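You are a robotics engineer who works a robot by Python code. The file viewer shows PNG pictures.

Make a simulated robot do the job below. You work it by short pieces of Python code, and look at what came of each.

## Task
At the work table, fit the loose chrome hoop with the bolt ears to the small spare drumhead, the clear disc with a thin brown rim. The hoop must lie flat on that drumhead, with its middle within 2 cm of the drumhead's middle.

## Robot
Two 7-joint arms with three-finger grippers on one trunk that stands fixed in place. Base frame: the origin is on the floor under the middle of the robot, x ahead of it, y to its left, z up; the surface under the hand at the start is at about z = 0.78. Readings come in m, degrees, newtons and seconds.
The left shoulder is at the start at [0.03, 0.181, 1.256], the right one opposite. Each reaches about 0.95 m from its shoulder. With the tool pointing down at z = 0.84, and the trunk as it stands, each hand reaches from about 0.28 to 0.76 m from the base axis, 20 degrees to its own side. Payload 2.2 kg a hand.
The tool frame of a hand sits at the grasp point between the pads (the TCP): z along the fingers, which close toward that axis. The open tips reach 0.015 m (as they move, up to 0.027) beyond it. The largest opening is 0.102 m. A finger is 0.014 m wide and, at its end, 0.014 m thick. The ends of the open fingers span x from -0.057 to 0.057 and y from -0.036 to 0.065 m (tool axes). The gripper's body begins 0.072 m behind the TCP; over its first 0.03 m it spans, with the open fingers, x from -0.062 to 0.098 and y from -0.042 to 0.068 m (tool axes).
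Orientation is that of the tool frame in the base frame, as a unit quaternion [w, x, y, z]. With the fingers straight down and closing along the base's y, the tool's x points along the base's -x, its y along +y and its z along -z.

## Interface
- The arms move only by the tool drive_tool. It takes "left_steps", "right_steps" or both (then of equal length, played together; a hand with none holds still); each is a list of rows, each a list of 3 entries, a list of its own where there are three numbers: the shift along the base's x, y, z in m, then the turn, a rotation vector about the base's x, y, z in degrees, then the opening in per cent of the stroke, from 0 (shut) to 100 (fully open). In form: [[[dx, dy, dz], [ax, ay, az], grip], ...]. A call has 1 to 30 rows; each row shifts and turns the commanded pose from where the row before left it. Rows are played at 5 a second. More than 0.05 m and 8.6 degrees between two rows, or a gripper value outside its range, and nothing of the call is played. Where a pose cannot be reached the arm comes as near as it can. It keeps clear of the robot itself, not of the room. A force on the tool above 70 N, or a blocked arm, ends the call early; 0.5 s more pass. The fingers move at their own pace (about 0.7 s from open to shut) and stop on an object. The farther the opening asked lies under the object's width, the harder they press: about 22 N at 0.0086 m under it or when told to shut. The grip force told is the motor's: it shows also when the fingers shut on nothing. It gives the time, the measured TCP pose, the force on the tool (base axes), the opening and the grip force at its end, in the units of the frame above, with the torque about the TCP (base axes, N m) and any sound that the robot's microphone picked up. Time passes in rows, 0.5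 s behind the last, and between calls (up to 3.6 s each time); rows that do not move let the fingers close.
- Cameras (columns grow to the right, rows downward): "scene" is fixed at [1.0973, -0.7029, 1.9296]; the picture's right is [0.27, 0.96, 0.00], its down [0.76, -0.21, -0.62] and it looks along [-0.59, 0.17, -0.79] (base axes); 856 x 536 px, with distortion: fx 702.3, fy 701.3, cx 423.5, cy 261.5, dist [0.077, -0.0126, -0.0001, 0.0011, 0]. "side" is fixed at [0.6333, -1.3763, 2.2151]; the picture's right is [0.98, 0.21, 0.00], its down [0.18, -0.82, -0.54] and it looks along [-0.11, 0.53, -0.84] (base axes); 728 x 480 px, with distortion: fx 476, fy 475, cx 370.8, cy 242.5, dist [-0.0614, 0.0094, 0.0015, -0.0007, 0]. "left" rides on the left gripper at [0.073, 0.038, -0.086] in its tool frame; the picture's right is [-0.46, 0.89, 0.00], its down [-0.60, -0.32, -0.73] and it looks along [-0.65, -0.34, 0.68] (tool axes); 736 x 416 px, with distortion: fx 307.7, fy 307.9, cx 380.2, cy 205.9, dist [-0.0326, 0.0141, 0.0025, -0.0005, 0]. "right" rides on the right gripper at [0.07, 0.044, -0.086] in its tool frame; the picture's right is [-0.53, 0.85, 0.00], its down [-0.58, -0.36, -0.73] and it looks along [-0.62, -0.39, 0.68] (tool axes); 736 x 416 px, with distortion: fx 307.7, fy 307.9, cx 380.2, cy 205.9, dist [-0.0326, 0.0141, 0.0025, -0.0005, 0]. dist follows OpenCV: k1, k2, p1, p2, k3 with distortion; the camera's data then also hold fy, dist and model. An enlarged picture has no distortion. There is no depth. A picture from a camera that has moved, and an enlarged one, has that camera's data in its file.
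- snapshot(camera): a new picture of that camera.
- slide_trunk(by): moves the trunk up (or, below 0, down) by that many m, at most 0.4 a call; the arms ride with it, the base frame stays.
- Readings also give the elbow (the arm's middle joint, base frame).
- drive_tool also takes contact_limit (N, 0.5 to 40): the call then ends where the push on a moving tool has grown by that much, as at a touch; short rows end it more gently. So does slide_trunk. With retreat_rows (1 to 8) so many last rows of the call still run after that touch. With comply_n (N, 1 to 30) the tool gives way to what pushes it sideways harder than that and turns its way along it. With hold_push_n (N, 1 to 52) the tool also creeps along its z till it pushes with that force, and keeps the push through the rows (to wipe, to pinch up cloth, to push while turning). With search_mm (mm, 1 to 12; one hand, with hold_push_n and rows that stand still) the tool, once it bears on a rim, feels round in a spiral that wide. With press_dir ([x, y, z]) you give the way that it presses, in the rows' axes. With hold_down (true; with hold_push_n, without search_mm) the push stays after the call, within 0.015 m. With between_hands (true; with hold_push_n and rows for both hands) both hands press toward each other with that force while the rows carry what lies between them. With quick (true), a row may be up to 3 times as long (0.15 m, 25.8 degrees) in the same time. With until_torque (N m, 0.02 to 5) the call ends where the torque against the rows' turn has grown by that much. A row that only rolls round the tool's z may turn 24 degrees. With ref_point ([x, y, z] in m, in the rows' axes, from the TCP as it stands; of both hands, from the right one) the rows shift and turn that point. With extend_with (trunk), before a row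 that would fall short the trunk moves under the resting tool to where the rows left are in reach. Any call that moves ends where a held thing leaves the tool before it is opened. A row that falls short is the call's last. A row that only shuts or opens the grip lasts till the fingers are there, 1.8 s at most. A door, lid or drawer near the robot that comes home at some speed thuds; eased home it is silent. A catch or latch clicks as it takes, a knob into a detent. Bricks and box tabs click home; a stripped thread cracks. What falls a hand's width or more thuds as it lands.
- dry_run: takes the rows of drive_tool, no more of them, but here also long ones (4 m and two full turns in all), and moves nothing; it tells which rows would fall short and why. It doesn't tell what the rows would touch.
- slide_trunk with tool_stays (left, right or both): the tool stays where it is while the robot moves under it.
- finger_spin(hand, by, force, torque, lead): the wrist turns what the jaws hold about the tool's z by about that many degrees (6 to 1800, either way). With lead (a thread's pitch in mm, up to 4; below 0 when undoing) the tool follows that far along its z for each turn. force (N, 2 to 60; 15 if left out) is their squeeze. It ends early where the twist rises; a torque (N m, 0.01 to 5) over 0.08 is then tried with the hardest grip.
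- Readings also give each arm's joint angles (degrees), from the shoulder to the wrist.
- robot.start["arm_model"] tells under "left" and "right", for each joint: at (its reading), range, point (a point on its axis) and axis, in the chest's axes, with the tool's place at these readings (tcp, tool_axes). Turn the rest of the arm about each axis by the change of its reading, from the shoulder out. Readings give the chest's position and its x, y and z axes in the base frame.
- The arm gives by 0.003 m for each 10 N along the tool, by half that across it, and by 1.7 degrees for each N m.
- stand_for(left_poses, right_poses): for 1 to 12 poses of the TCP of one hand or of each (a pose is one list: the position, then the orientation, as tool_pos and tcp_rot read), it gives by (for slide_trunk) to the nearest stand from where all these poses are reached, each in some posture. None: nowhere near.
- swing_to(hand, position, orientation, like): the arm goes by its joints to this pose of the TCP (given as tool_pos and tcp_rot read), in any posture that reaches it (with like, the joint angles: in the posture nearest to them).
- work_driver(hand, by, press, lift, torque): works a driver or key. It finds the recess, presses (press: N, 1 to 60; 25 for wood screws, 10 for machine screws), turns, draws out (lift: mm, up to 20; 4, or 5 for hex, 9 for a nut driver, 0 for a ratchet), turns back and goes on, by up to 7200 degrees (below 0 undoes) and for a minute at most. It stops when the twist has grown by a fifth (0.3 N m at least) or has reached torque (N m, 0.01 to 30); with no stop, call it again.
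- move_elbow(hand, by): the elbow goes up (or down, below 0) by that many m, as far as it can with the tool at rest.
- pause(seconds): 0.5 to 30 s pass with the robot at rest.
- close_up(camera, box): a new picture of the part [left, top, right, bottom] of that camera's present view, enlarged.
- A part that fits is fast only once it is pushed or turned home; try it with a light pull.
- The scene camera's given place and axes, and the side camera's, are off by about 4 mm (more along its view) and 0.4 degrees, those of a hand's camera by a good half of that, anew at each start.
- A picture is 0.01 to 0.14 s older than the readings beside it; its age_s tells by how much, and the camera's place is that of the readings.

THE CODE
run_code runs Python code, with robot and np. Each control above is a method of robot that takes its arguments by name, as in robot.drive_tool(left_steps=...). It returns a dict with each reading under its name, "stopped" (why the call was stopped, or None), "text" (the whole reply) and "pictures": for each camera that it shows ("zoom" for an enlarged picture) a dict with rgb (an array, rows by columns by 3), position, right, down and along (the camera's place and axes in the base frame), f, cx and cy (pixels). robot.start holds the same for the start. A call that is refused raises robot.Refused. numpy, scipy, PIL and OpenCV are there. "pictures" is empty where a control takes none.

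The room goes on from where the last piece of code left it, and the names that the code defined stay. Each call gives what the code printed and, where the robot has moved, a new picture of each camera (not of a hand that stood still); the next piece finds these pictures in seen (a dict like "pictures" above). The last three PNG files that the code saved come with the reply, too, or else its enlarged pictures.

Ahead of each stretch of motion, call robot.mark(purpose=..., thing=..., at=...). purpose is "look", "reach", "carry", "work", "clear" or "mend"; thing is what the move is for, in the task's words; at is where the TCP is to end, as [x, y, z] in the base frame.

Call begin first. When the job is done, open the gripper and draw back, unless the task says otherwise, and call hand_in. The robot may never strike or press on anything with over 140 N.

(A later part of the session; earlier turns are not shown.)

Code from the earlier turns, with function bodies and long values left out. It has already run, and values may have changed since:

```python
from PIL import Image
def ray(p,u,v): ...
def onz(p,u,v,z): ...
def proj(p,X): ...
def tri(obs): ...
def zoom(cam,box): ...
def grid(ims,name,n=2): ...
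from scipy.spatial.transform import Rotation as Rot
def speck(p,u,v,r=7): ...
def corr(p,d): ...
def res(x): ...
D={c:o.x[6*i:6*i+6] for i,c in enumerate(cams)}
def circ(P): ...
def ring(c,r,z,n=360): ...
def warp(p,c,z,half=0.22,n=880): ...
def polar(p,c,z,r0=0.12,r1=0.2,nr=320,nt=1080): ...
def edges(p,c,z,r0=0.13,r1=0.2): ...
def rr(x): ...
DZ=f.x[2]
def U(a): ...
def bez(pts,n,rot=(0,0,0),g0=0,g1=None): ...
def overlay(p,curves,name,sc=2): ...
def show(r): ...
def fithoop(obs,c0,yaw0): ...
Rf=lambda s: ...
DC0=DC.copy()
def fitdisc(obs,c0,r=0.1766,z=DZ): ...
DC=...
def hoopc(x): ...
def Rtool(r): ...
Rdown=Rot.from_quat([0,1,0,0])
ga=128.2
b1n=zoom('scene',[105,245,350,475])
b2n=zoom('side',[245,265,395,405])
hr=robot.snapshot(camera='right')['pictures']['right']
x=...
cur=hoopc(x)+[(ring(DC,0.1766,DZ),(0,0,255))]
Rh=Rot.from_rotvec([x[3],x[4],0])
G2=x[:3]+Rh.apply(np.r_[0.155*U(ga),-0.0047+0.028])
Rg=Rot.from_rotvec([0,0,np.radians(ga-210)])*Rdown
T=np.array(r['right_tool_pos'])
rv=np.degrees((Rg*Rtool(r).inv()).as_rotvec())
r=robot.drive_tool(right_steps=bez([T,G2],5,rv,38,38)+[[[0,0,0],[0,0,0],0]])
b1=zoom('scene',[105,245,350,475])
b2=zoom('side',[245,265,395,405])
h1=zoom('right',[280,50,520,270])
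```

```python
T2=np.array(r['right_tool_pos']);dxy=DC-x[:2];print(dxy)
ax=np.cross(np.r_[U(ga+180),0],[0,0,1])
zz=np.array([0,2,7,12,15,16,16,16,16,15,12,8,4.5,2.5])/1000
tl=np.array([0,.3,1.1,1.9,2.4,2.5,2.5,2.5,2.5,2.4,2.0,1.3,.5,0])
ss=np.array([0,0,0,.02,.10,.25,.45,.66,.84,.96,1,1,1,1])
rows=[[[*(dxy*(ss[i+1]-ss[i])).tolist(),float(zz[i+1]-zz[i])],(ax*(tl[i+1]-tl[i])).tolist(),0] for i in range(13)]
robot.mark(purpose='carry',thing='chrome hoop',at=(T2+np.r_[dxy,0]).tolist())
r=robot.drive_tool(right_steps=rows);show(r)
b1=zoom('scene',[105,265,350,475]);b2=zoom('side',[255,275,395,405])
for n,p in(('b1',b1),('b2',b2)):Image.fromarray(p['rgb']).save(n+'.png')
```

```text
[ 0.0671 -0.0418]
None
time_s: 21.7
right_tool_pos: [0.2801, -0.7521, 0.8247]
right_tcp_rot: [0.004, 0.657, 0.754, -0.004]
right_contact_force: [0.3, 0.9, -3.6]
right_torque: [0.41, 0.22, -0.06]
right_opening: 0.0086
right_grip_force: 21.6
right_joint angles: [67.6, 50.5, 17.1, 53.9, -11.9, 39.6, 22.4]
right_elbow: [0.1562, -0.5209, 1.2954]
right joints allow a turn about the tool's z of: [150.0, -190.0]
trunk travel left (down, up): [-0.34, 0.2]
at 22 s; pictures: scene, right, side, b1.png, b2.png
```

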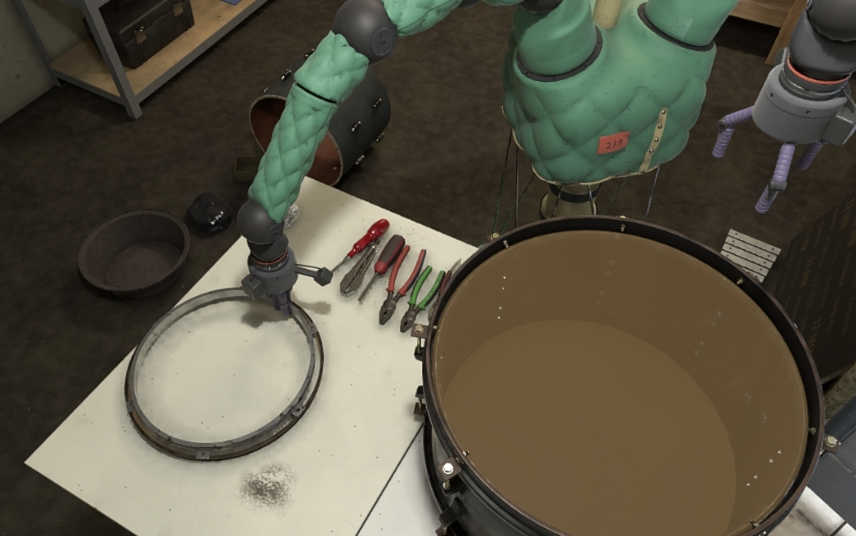

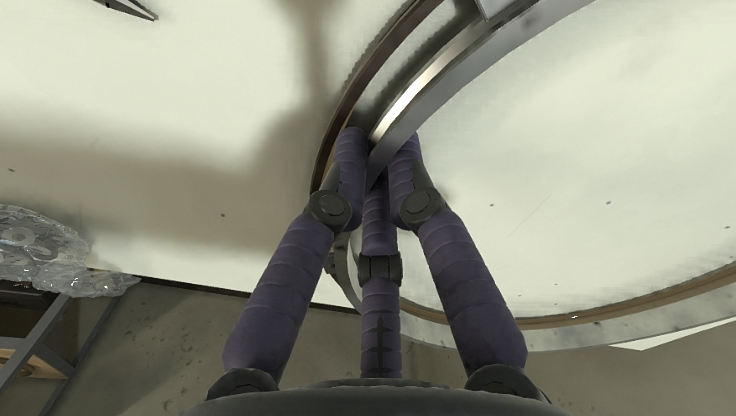

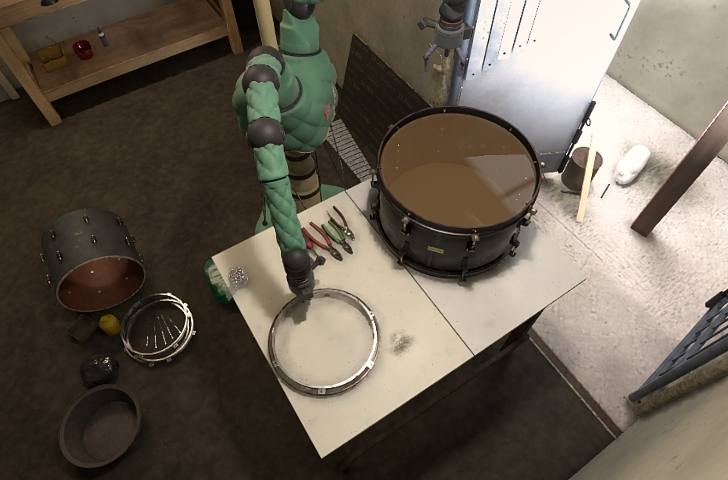

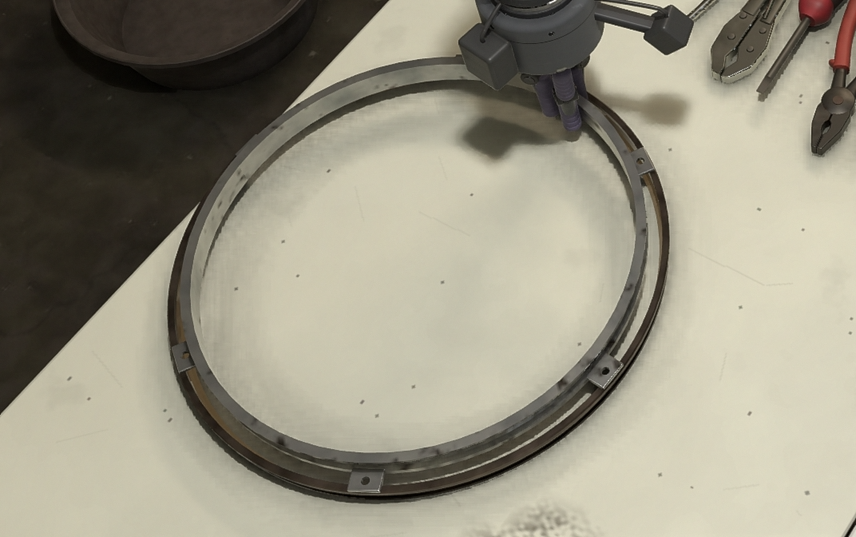

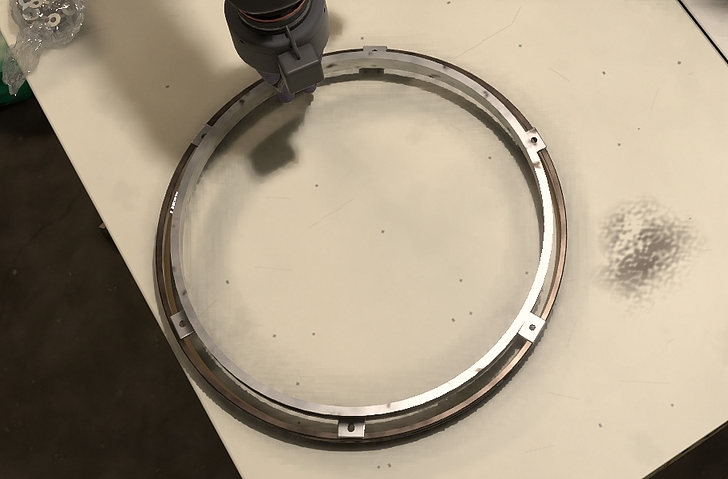

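```python
x=fithoop([('scene',b1,-135,(185,356)),('scene',b1,-75,(365.5,481)),('scene',b1,-15,(605,371)),('scene',b1,45,(641,161)),
 ('side',b2,-135,(351,427.5)),('side',b2,-75,(532,327.5)),('side',b2,-15,(534,140)),('side',b2,165,(184,323.5))],[*DC,0.8],57)
print('offset',x[:2]-DC)
if np.linalg.norm(x[:2]-DC)<0.005:
    robot.mark(purpose='carry',thing='chrome hoop',at=(T2+np.r_[dxy,-0.001]).tolist())
    r=robot.drive_tool(right_steps=[[[0,0,-0.0012],[0,0,0],0]]*5,contact_limit=3.5);show(r)
```

```text
centre (ear level) [ 0.3774 -0.874   0.8006] tilt x,y / yaw [ 0.8706  0.297  56.6222] rms 0.4843436344524087
offset [0.0018 0.0006]
stopped in row 4 (right hand): the force on the tool changed by as much as was asked; the commanded pose now lies on the row's line, as far along as the tool got
time_s: 22.9
right_tool_pos: [0.2807, -0.7505, 0.8231]
right_tcp_rot: [0.003, 0.657, 0.754, -0.004]
right_contact_force: [-0.4, 0.0, -2.0]
right_torque: [0.37, 0.22, -0.04]
right_opening: 0.0086
right_grip_force: 22.1
right_joint angles: [67.6, 50.6, 17.0, 53.8, -11.9, 39.6, 22.5]
right_elbow: [0.1569, -0.5216, 1.2956]
right joints allow a turn about the tool's z of: [150.0, -190.0]
trunk travel left (down, up): [-0.34, 0.2]
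stopped in row 4 (right hand): the force on the tool changed by as much as was asked; the commanded pose now lies on the row's line, as far along as the tool got
at 23 s; pictures: scene, side
```

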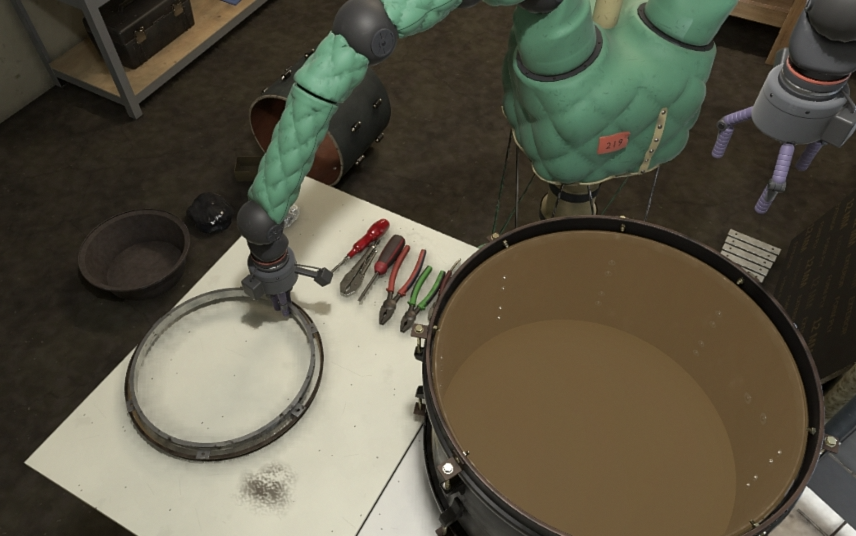

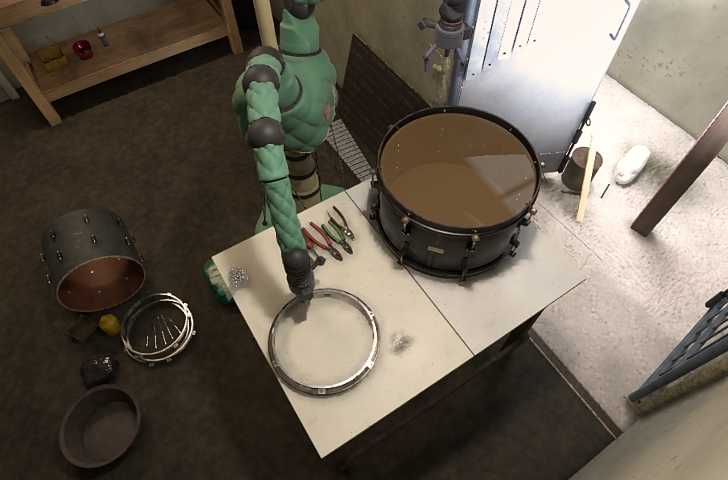

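```python
T=np.array(r['right_tool_pos']);Eo=T+[-0.02,0.04,0.16]
robot.mark(purpose='clear',thing='chrome hoop',at=Eo.tolist())
rows=[[[0,0,0.0003],[0,0,0],32]]*4+bez([T,T+[0,0,0.10],Eo],9,(0,0,0),32,32)
for i,g in zip((-5,-4,-3,-2,-1),(55,80,100,100,100)):rows[i][2]=g
r=robot.drive_tool(right_steps=rows);show(r)
b1=zoom('scene',[105,265,350,475]);b2=zoom('side',[255,275,395,405])
for n,p in(('b1',b1),('b2',b2)):Image.fromarray(p['rgb']).save(n+'.png')
```

```text
None
time_s: 26.5
right_tool_pos: [0.2604, -0.7114, 0.984]
right_tcp_rot: [0.0, 0.656, 0.755, -0.005]
right_contact_force: [0.3, -0.6, 1.0]
right_torque: [-0.03, -0.01, 0.02]
right_opening: 0.0996
right_grip_force: 0.0
right_joint angles: [65.7, 24.0, 20.6, 74.3, -12.4, 42.9, 24.2]
right_elbow: [0.1259, -0.4772, 1.44]
right joints allow a turn about the tool's z of: [150.0, -190.0]
trunk travel left (down, up): [-0.34, 0.2]
at 26 s; pictures: scene, right, side, b1.png, b2.png
```

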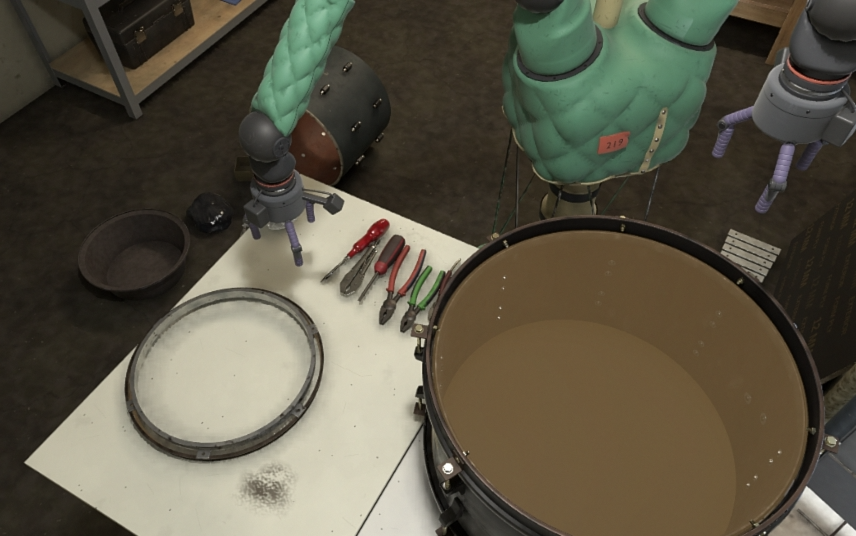

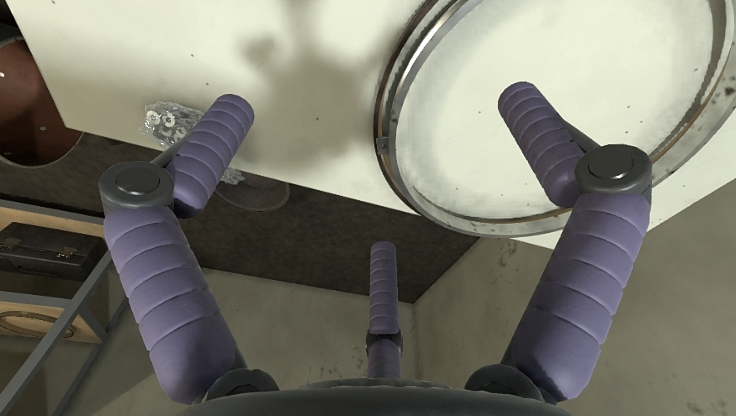

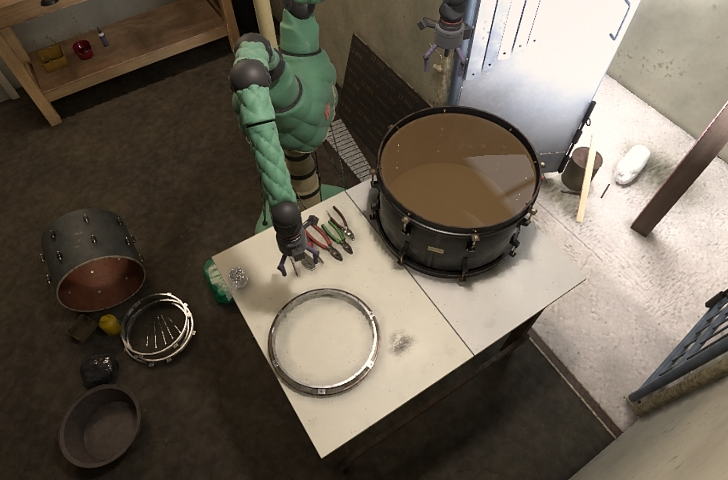

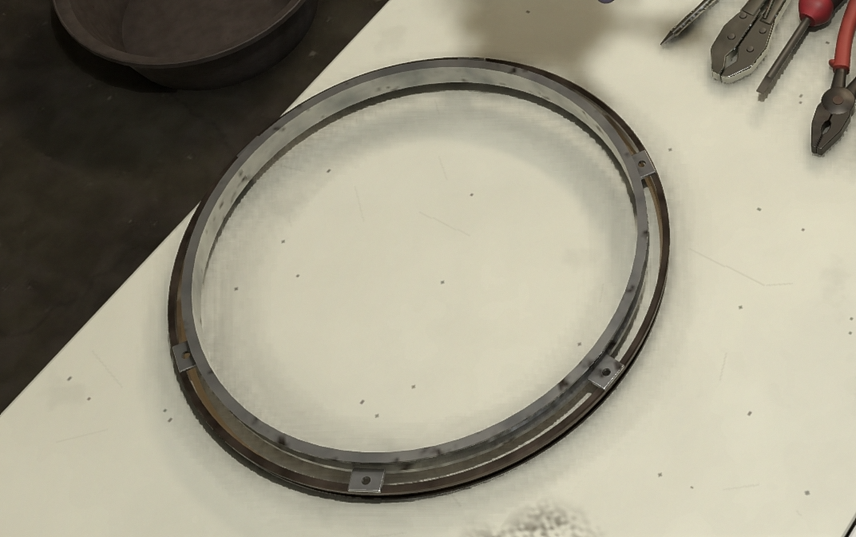

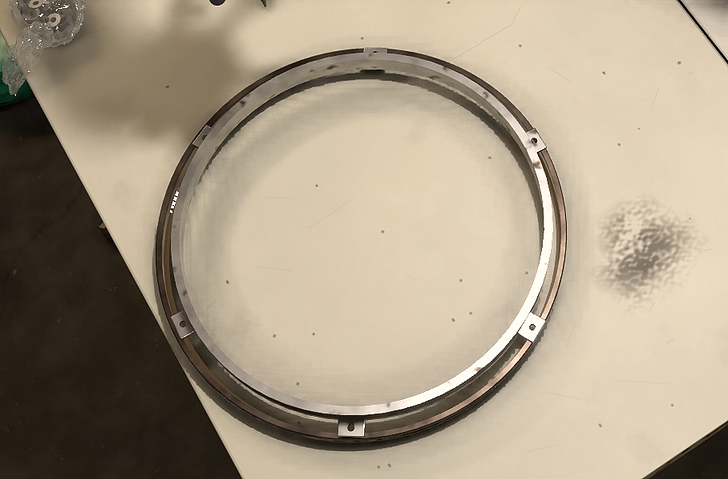

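```python
x=fithoop([('scene',b1,-135,(185.5,356)),('scene',b1,-75,(366,480.5)),('scene',b1,-15,(606,372)),('scene',b1,45,(642,163.5)),
 ('side',b2,-135,(351,427)),('side',b2,-75,(532,327)),('side',b2,-15,(534.3,141)),('side',b2,165,(184,324))],[*DC,0.8],57)
DCf=fitdisc([('scene',b1,(168,315)),('scene',b1,(670,235)),('scene',b1,(590,93)),('side',b2,(566,235)),('side',b2,(340,49)),('side',b2,(240,92))],DC)
print('offset mm',1000*np.linalg.norm(x[:2]-DCf),'drumhead shift mm',1000*np.linalg.norm(DCf-DC0))
overlay(corr(b1,D['scene']),hoopc(x)+[(ring(DCf,0.1766,DZ),(0,128,255))],'o1.png')
```

```text
centre (ear level) [ 0.3773 -0.8737  0.7986] tilt x,y / yaw [ 0.275  -0.1755 56.6393] rms 0.4663036722638834
[ 0.3755 -0.874 ] [-0.      0.0002 -0.0004 -0.0006  0.0007 -0.0007]
offset mm 1.8529785787264335 drumhead shift mm 18.654621285760257
at 26 s; pictures: o1.png
```

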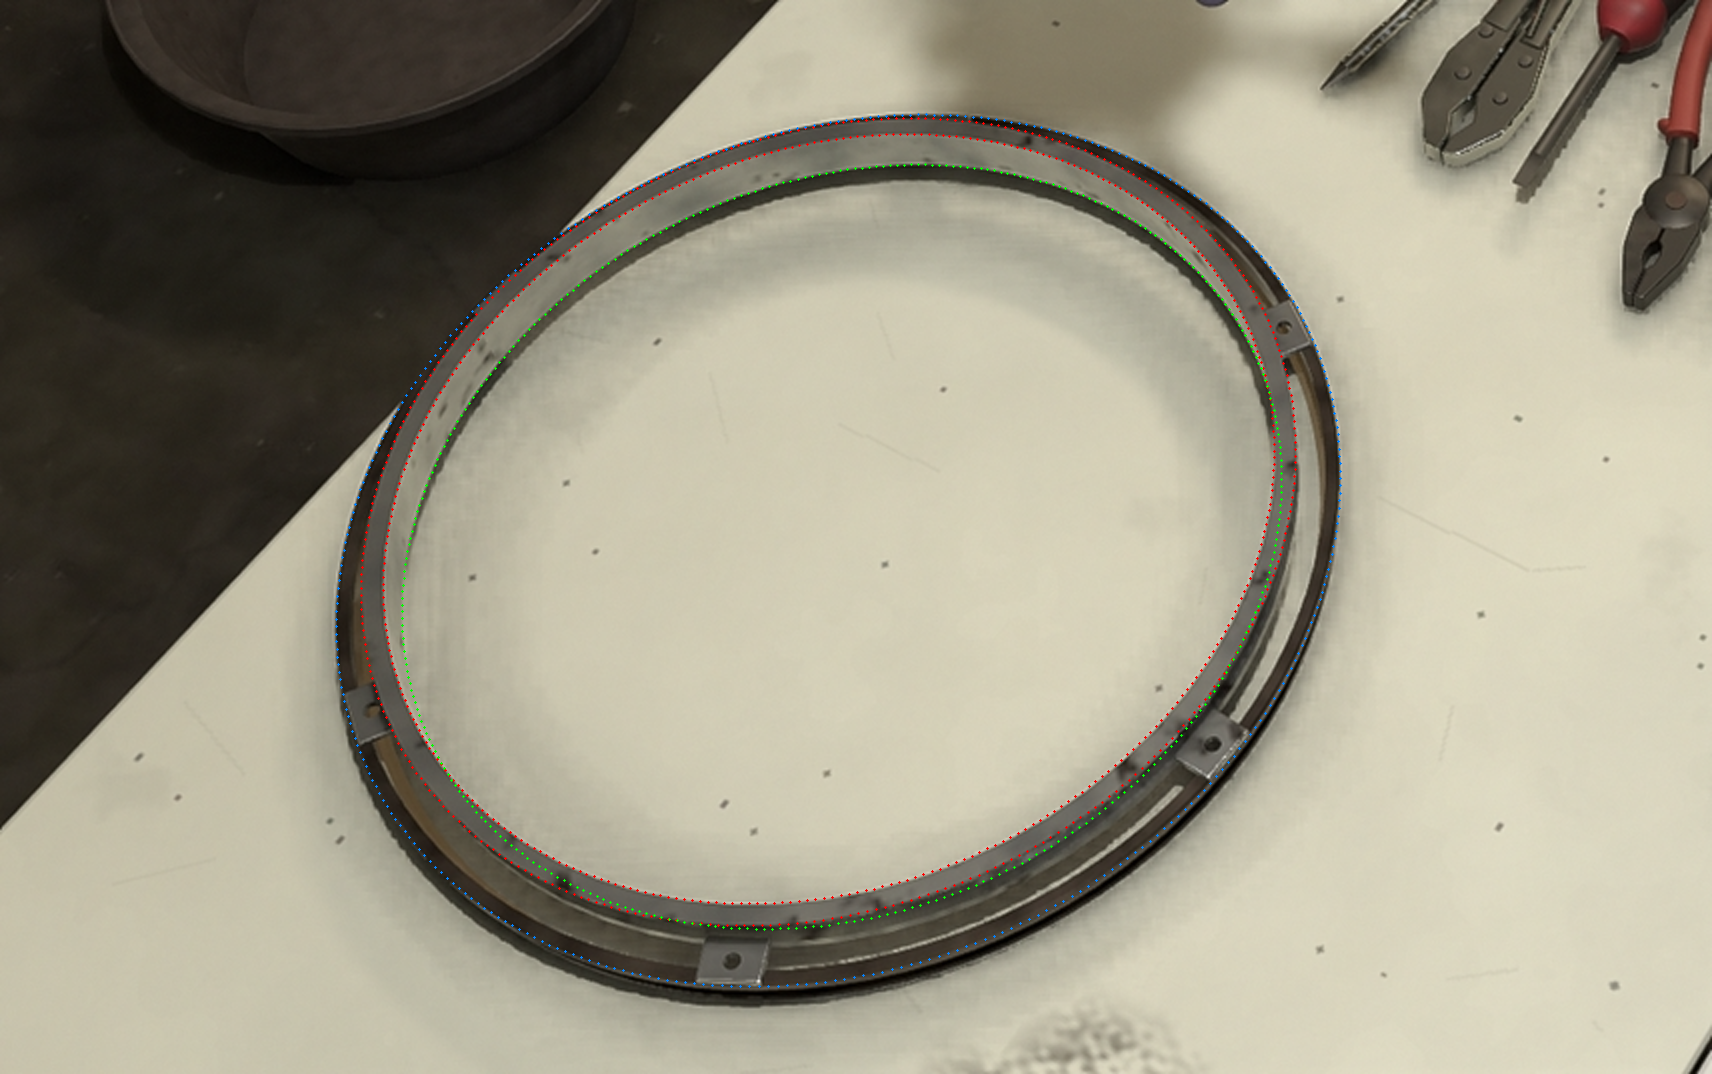

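Request:
hand_in()

```text
Handed in.
```

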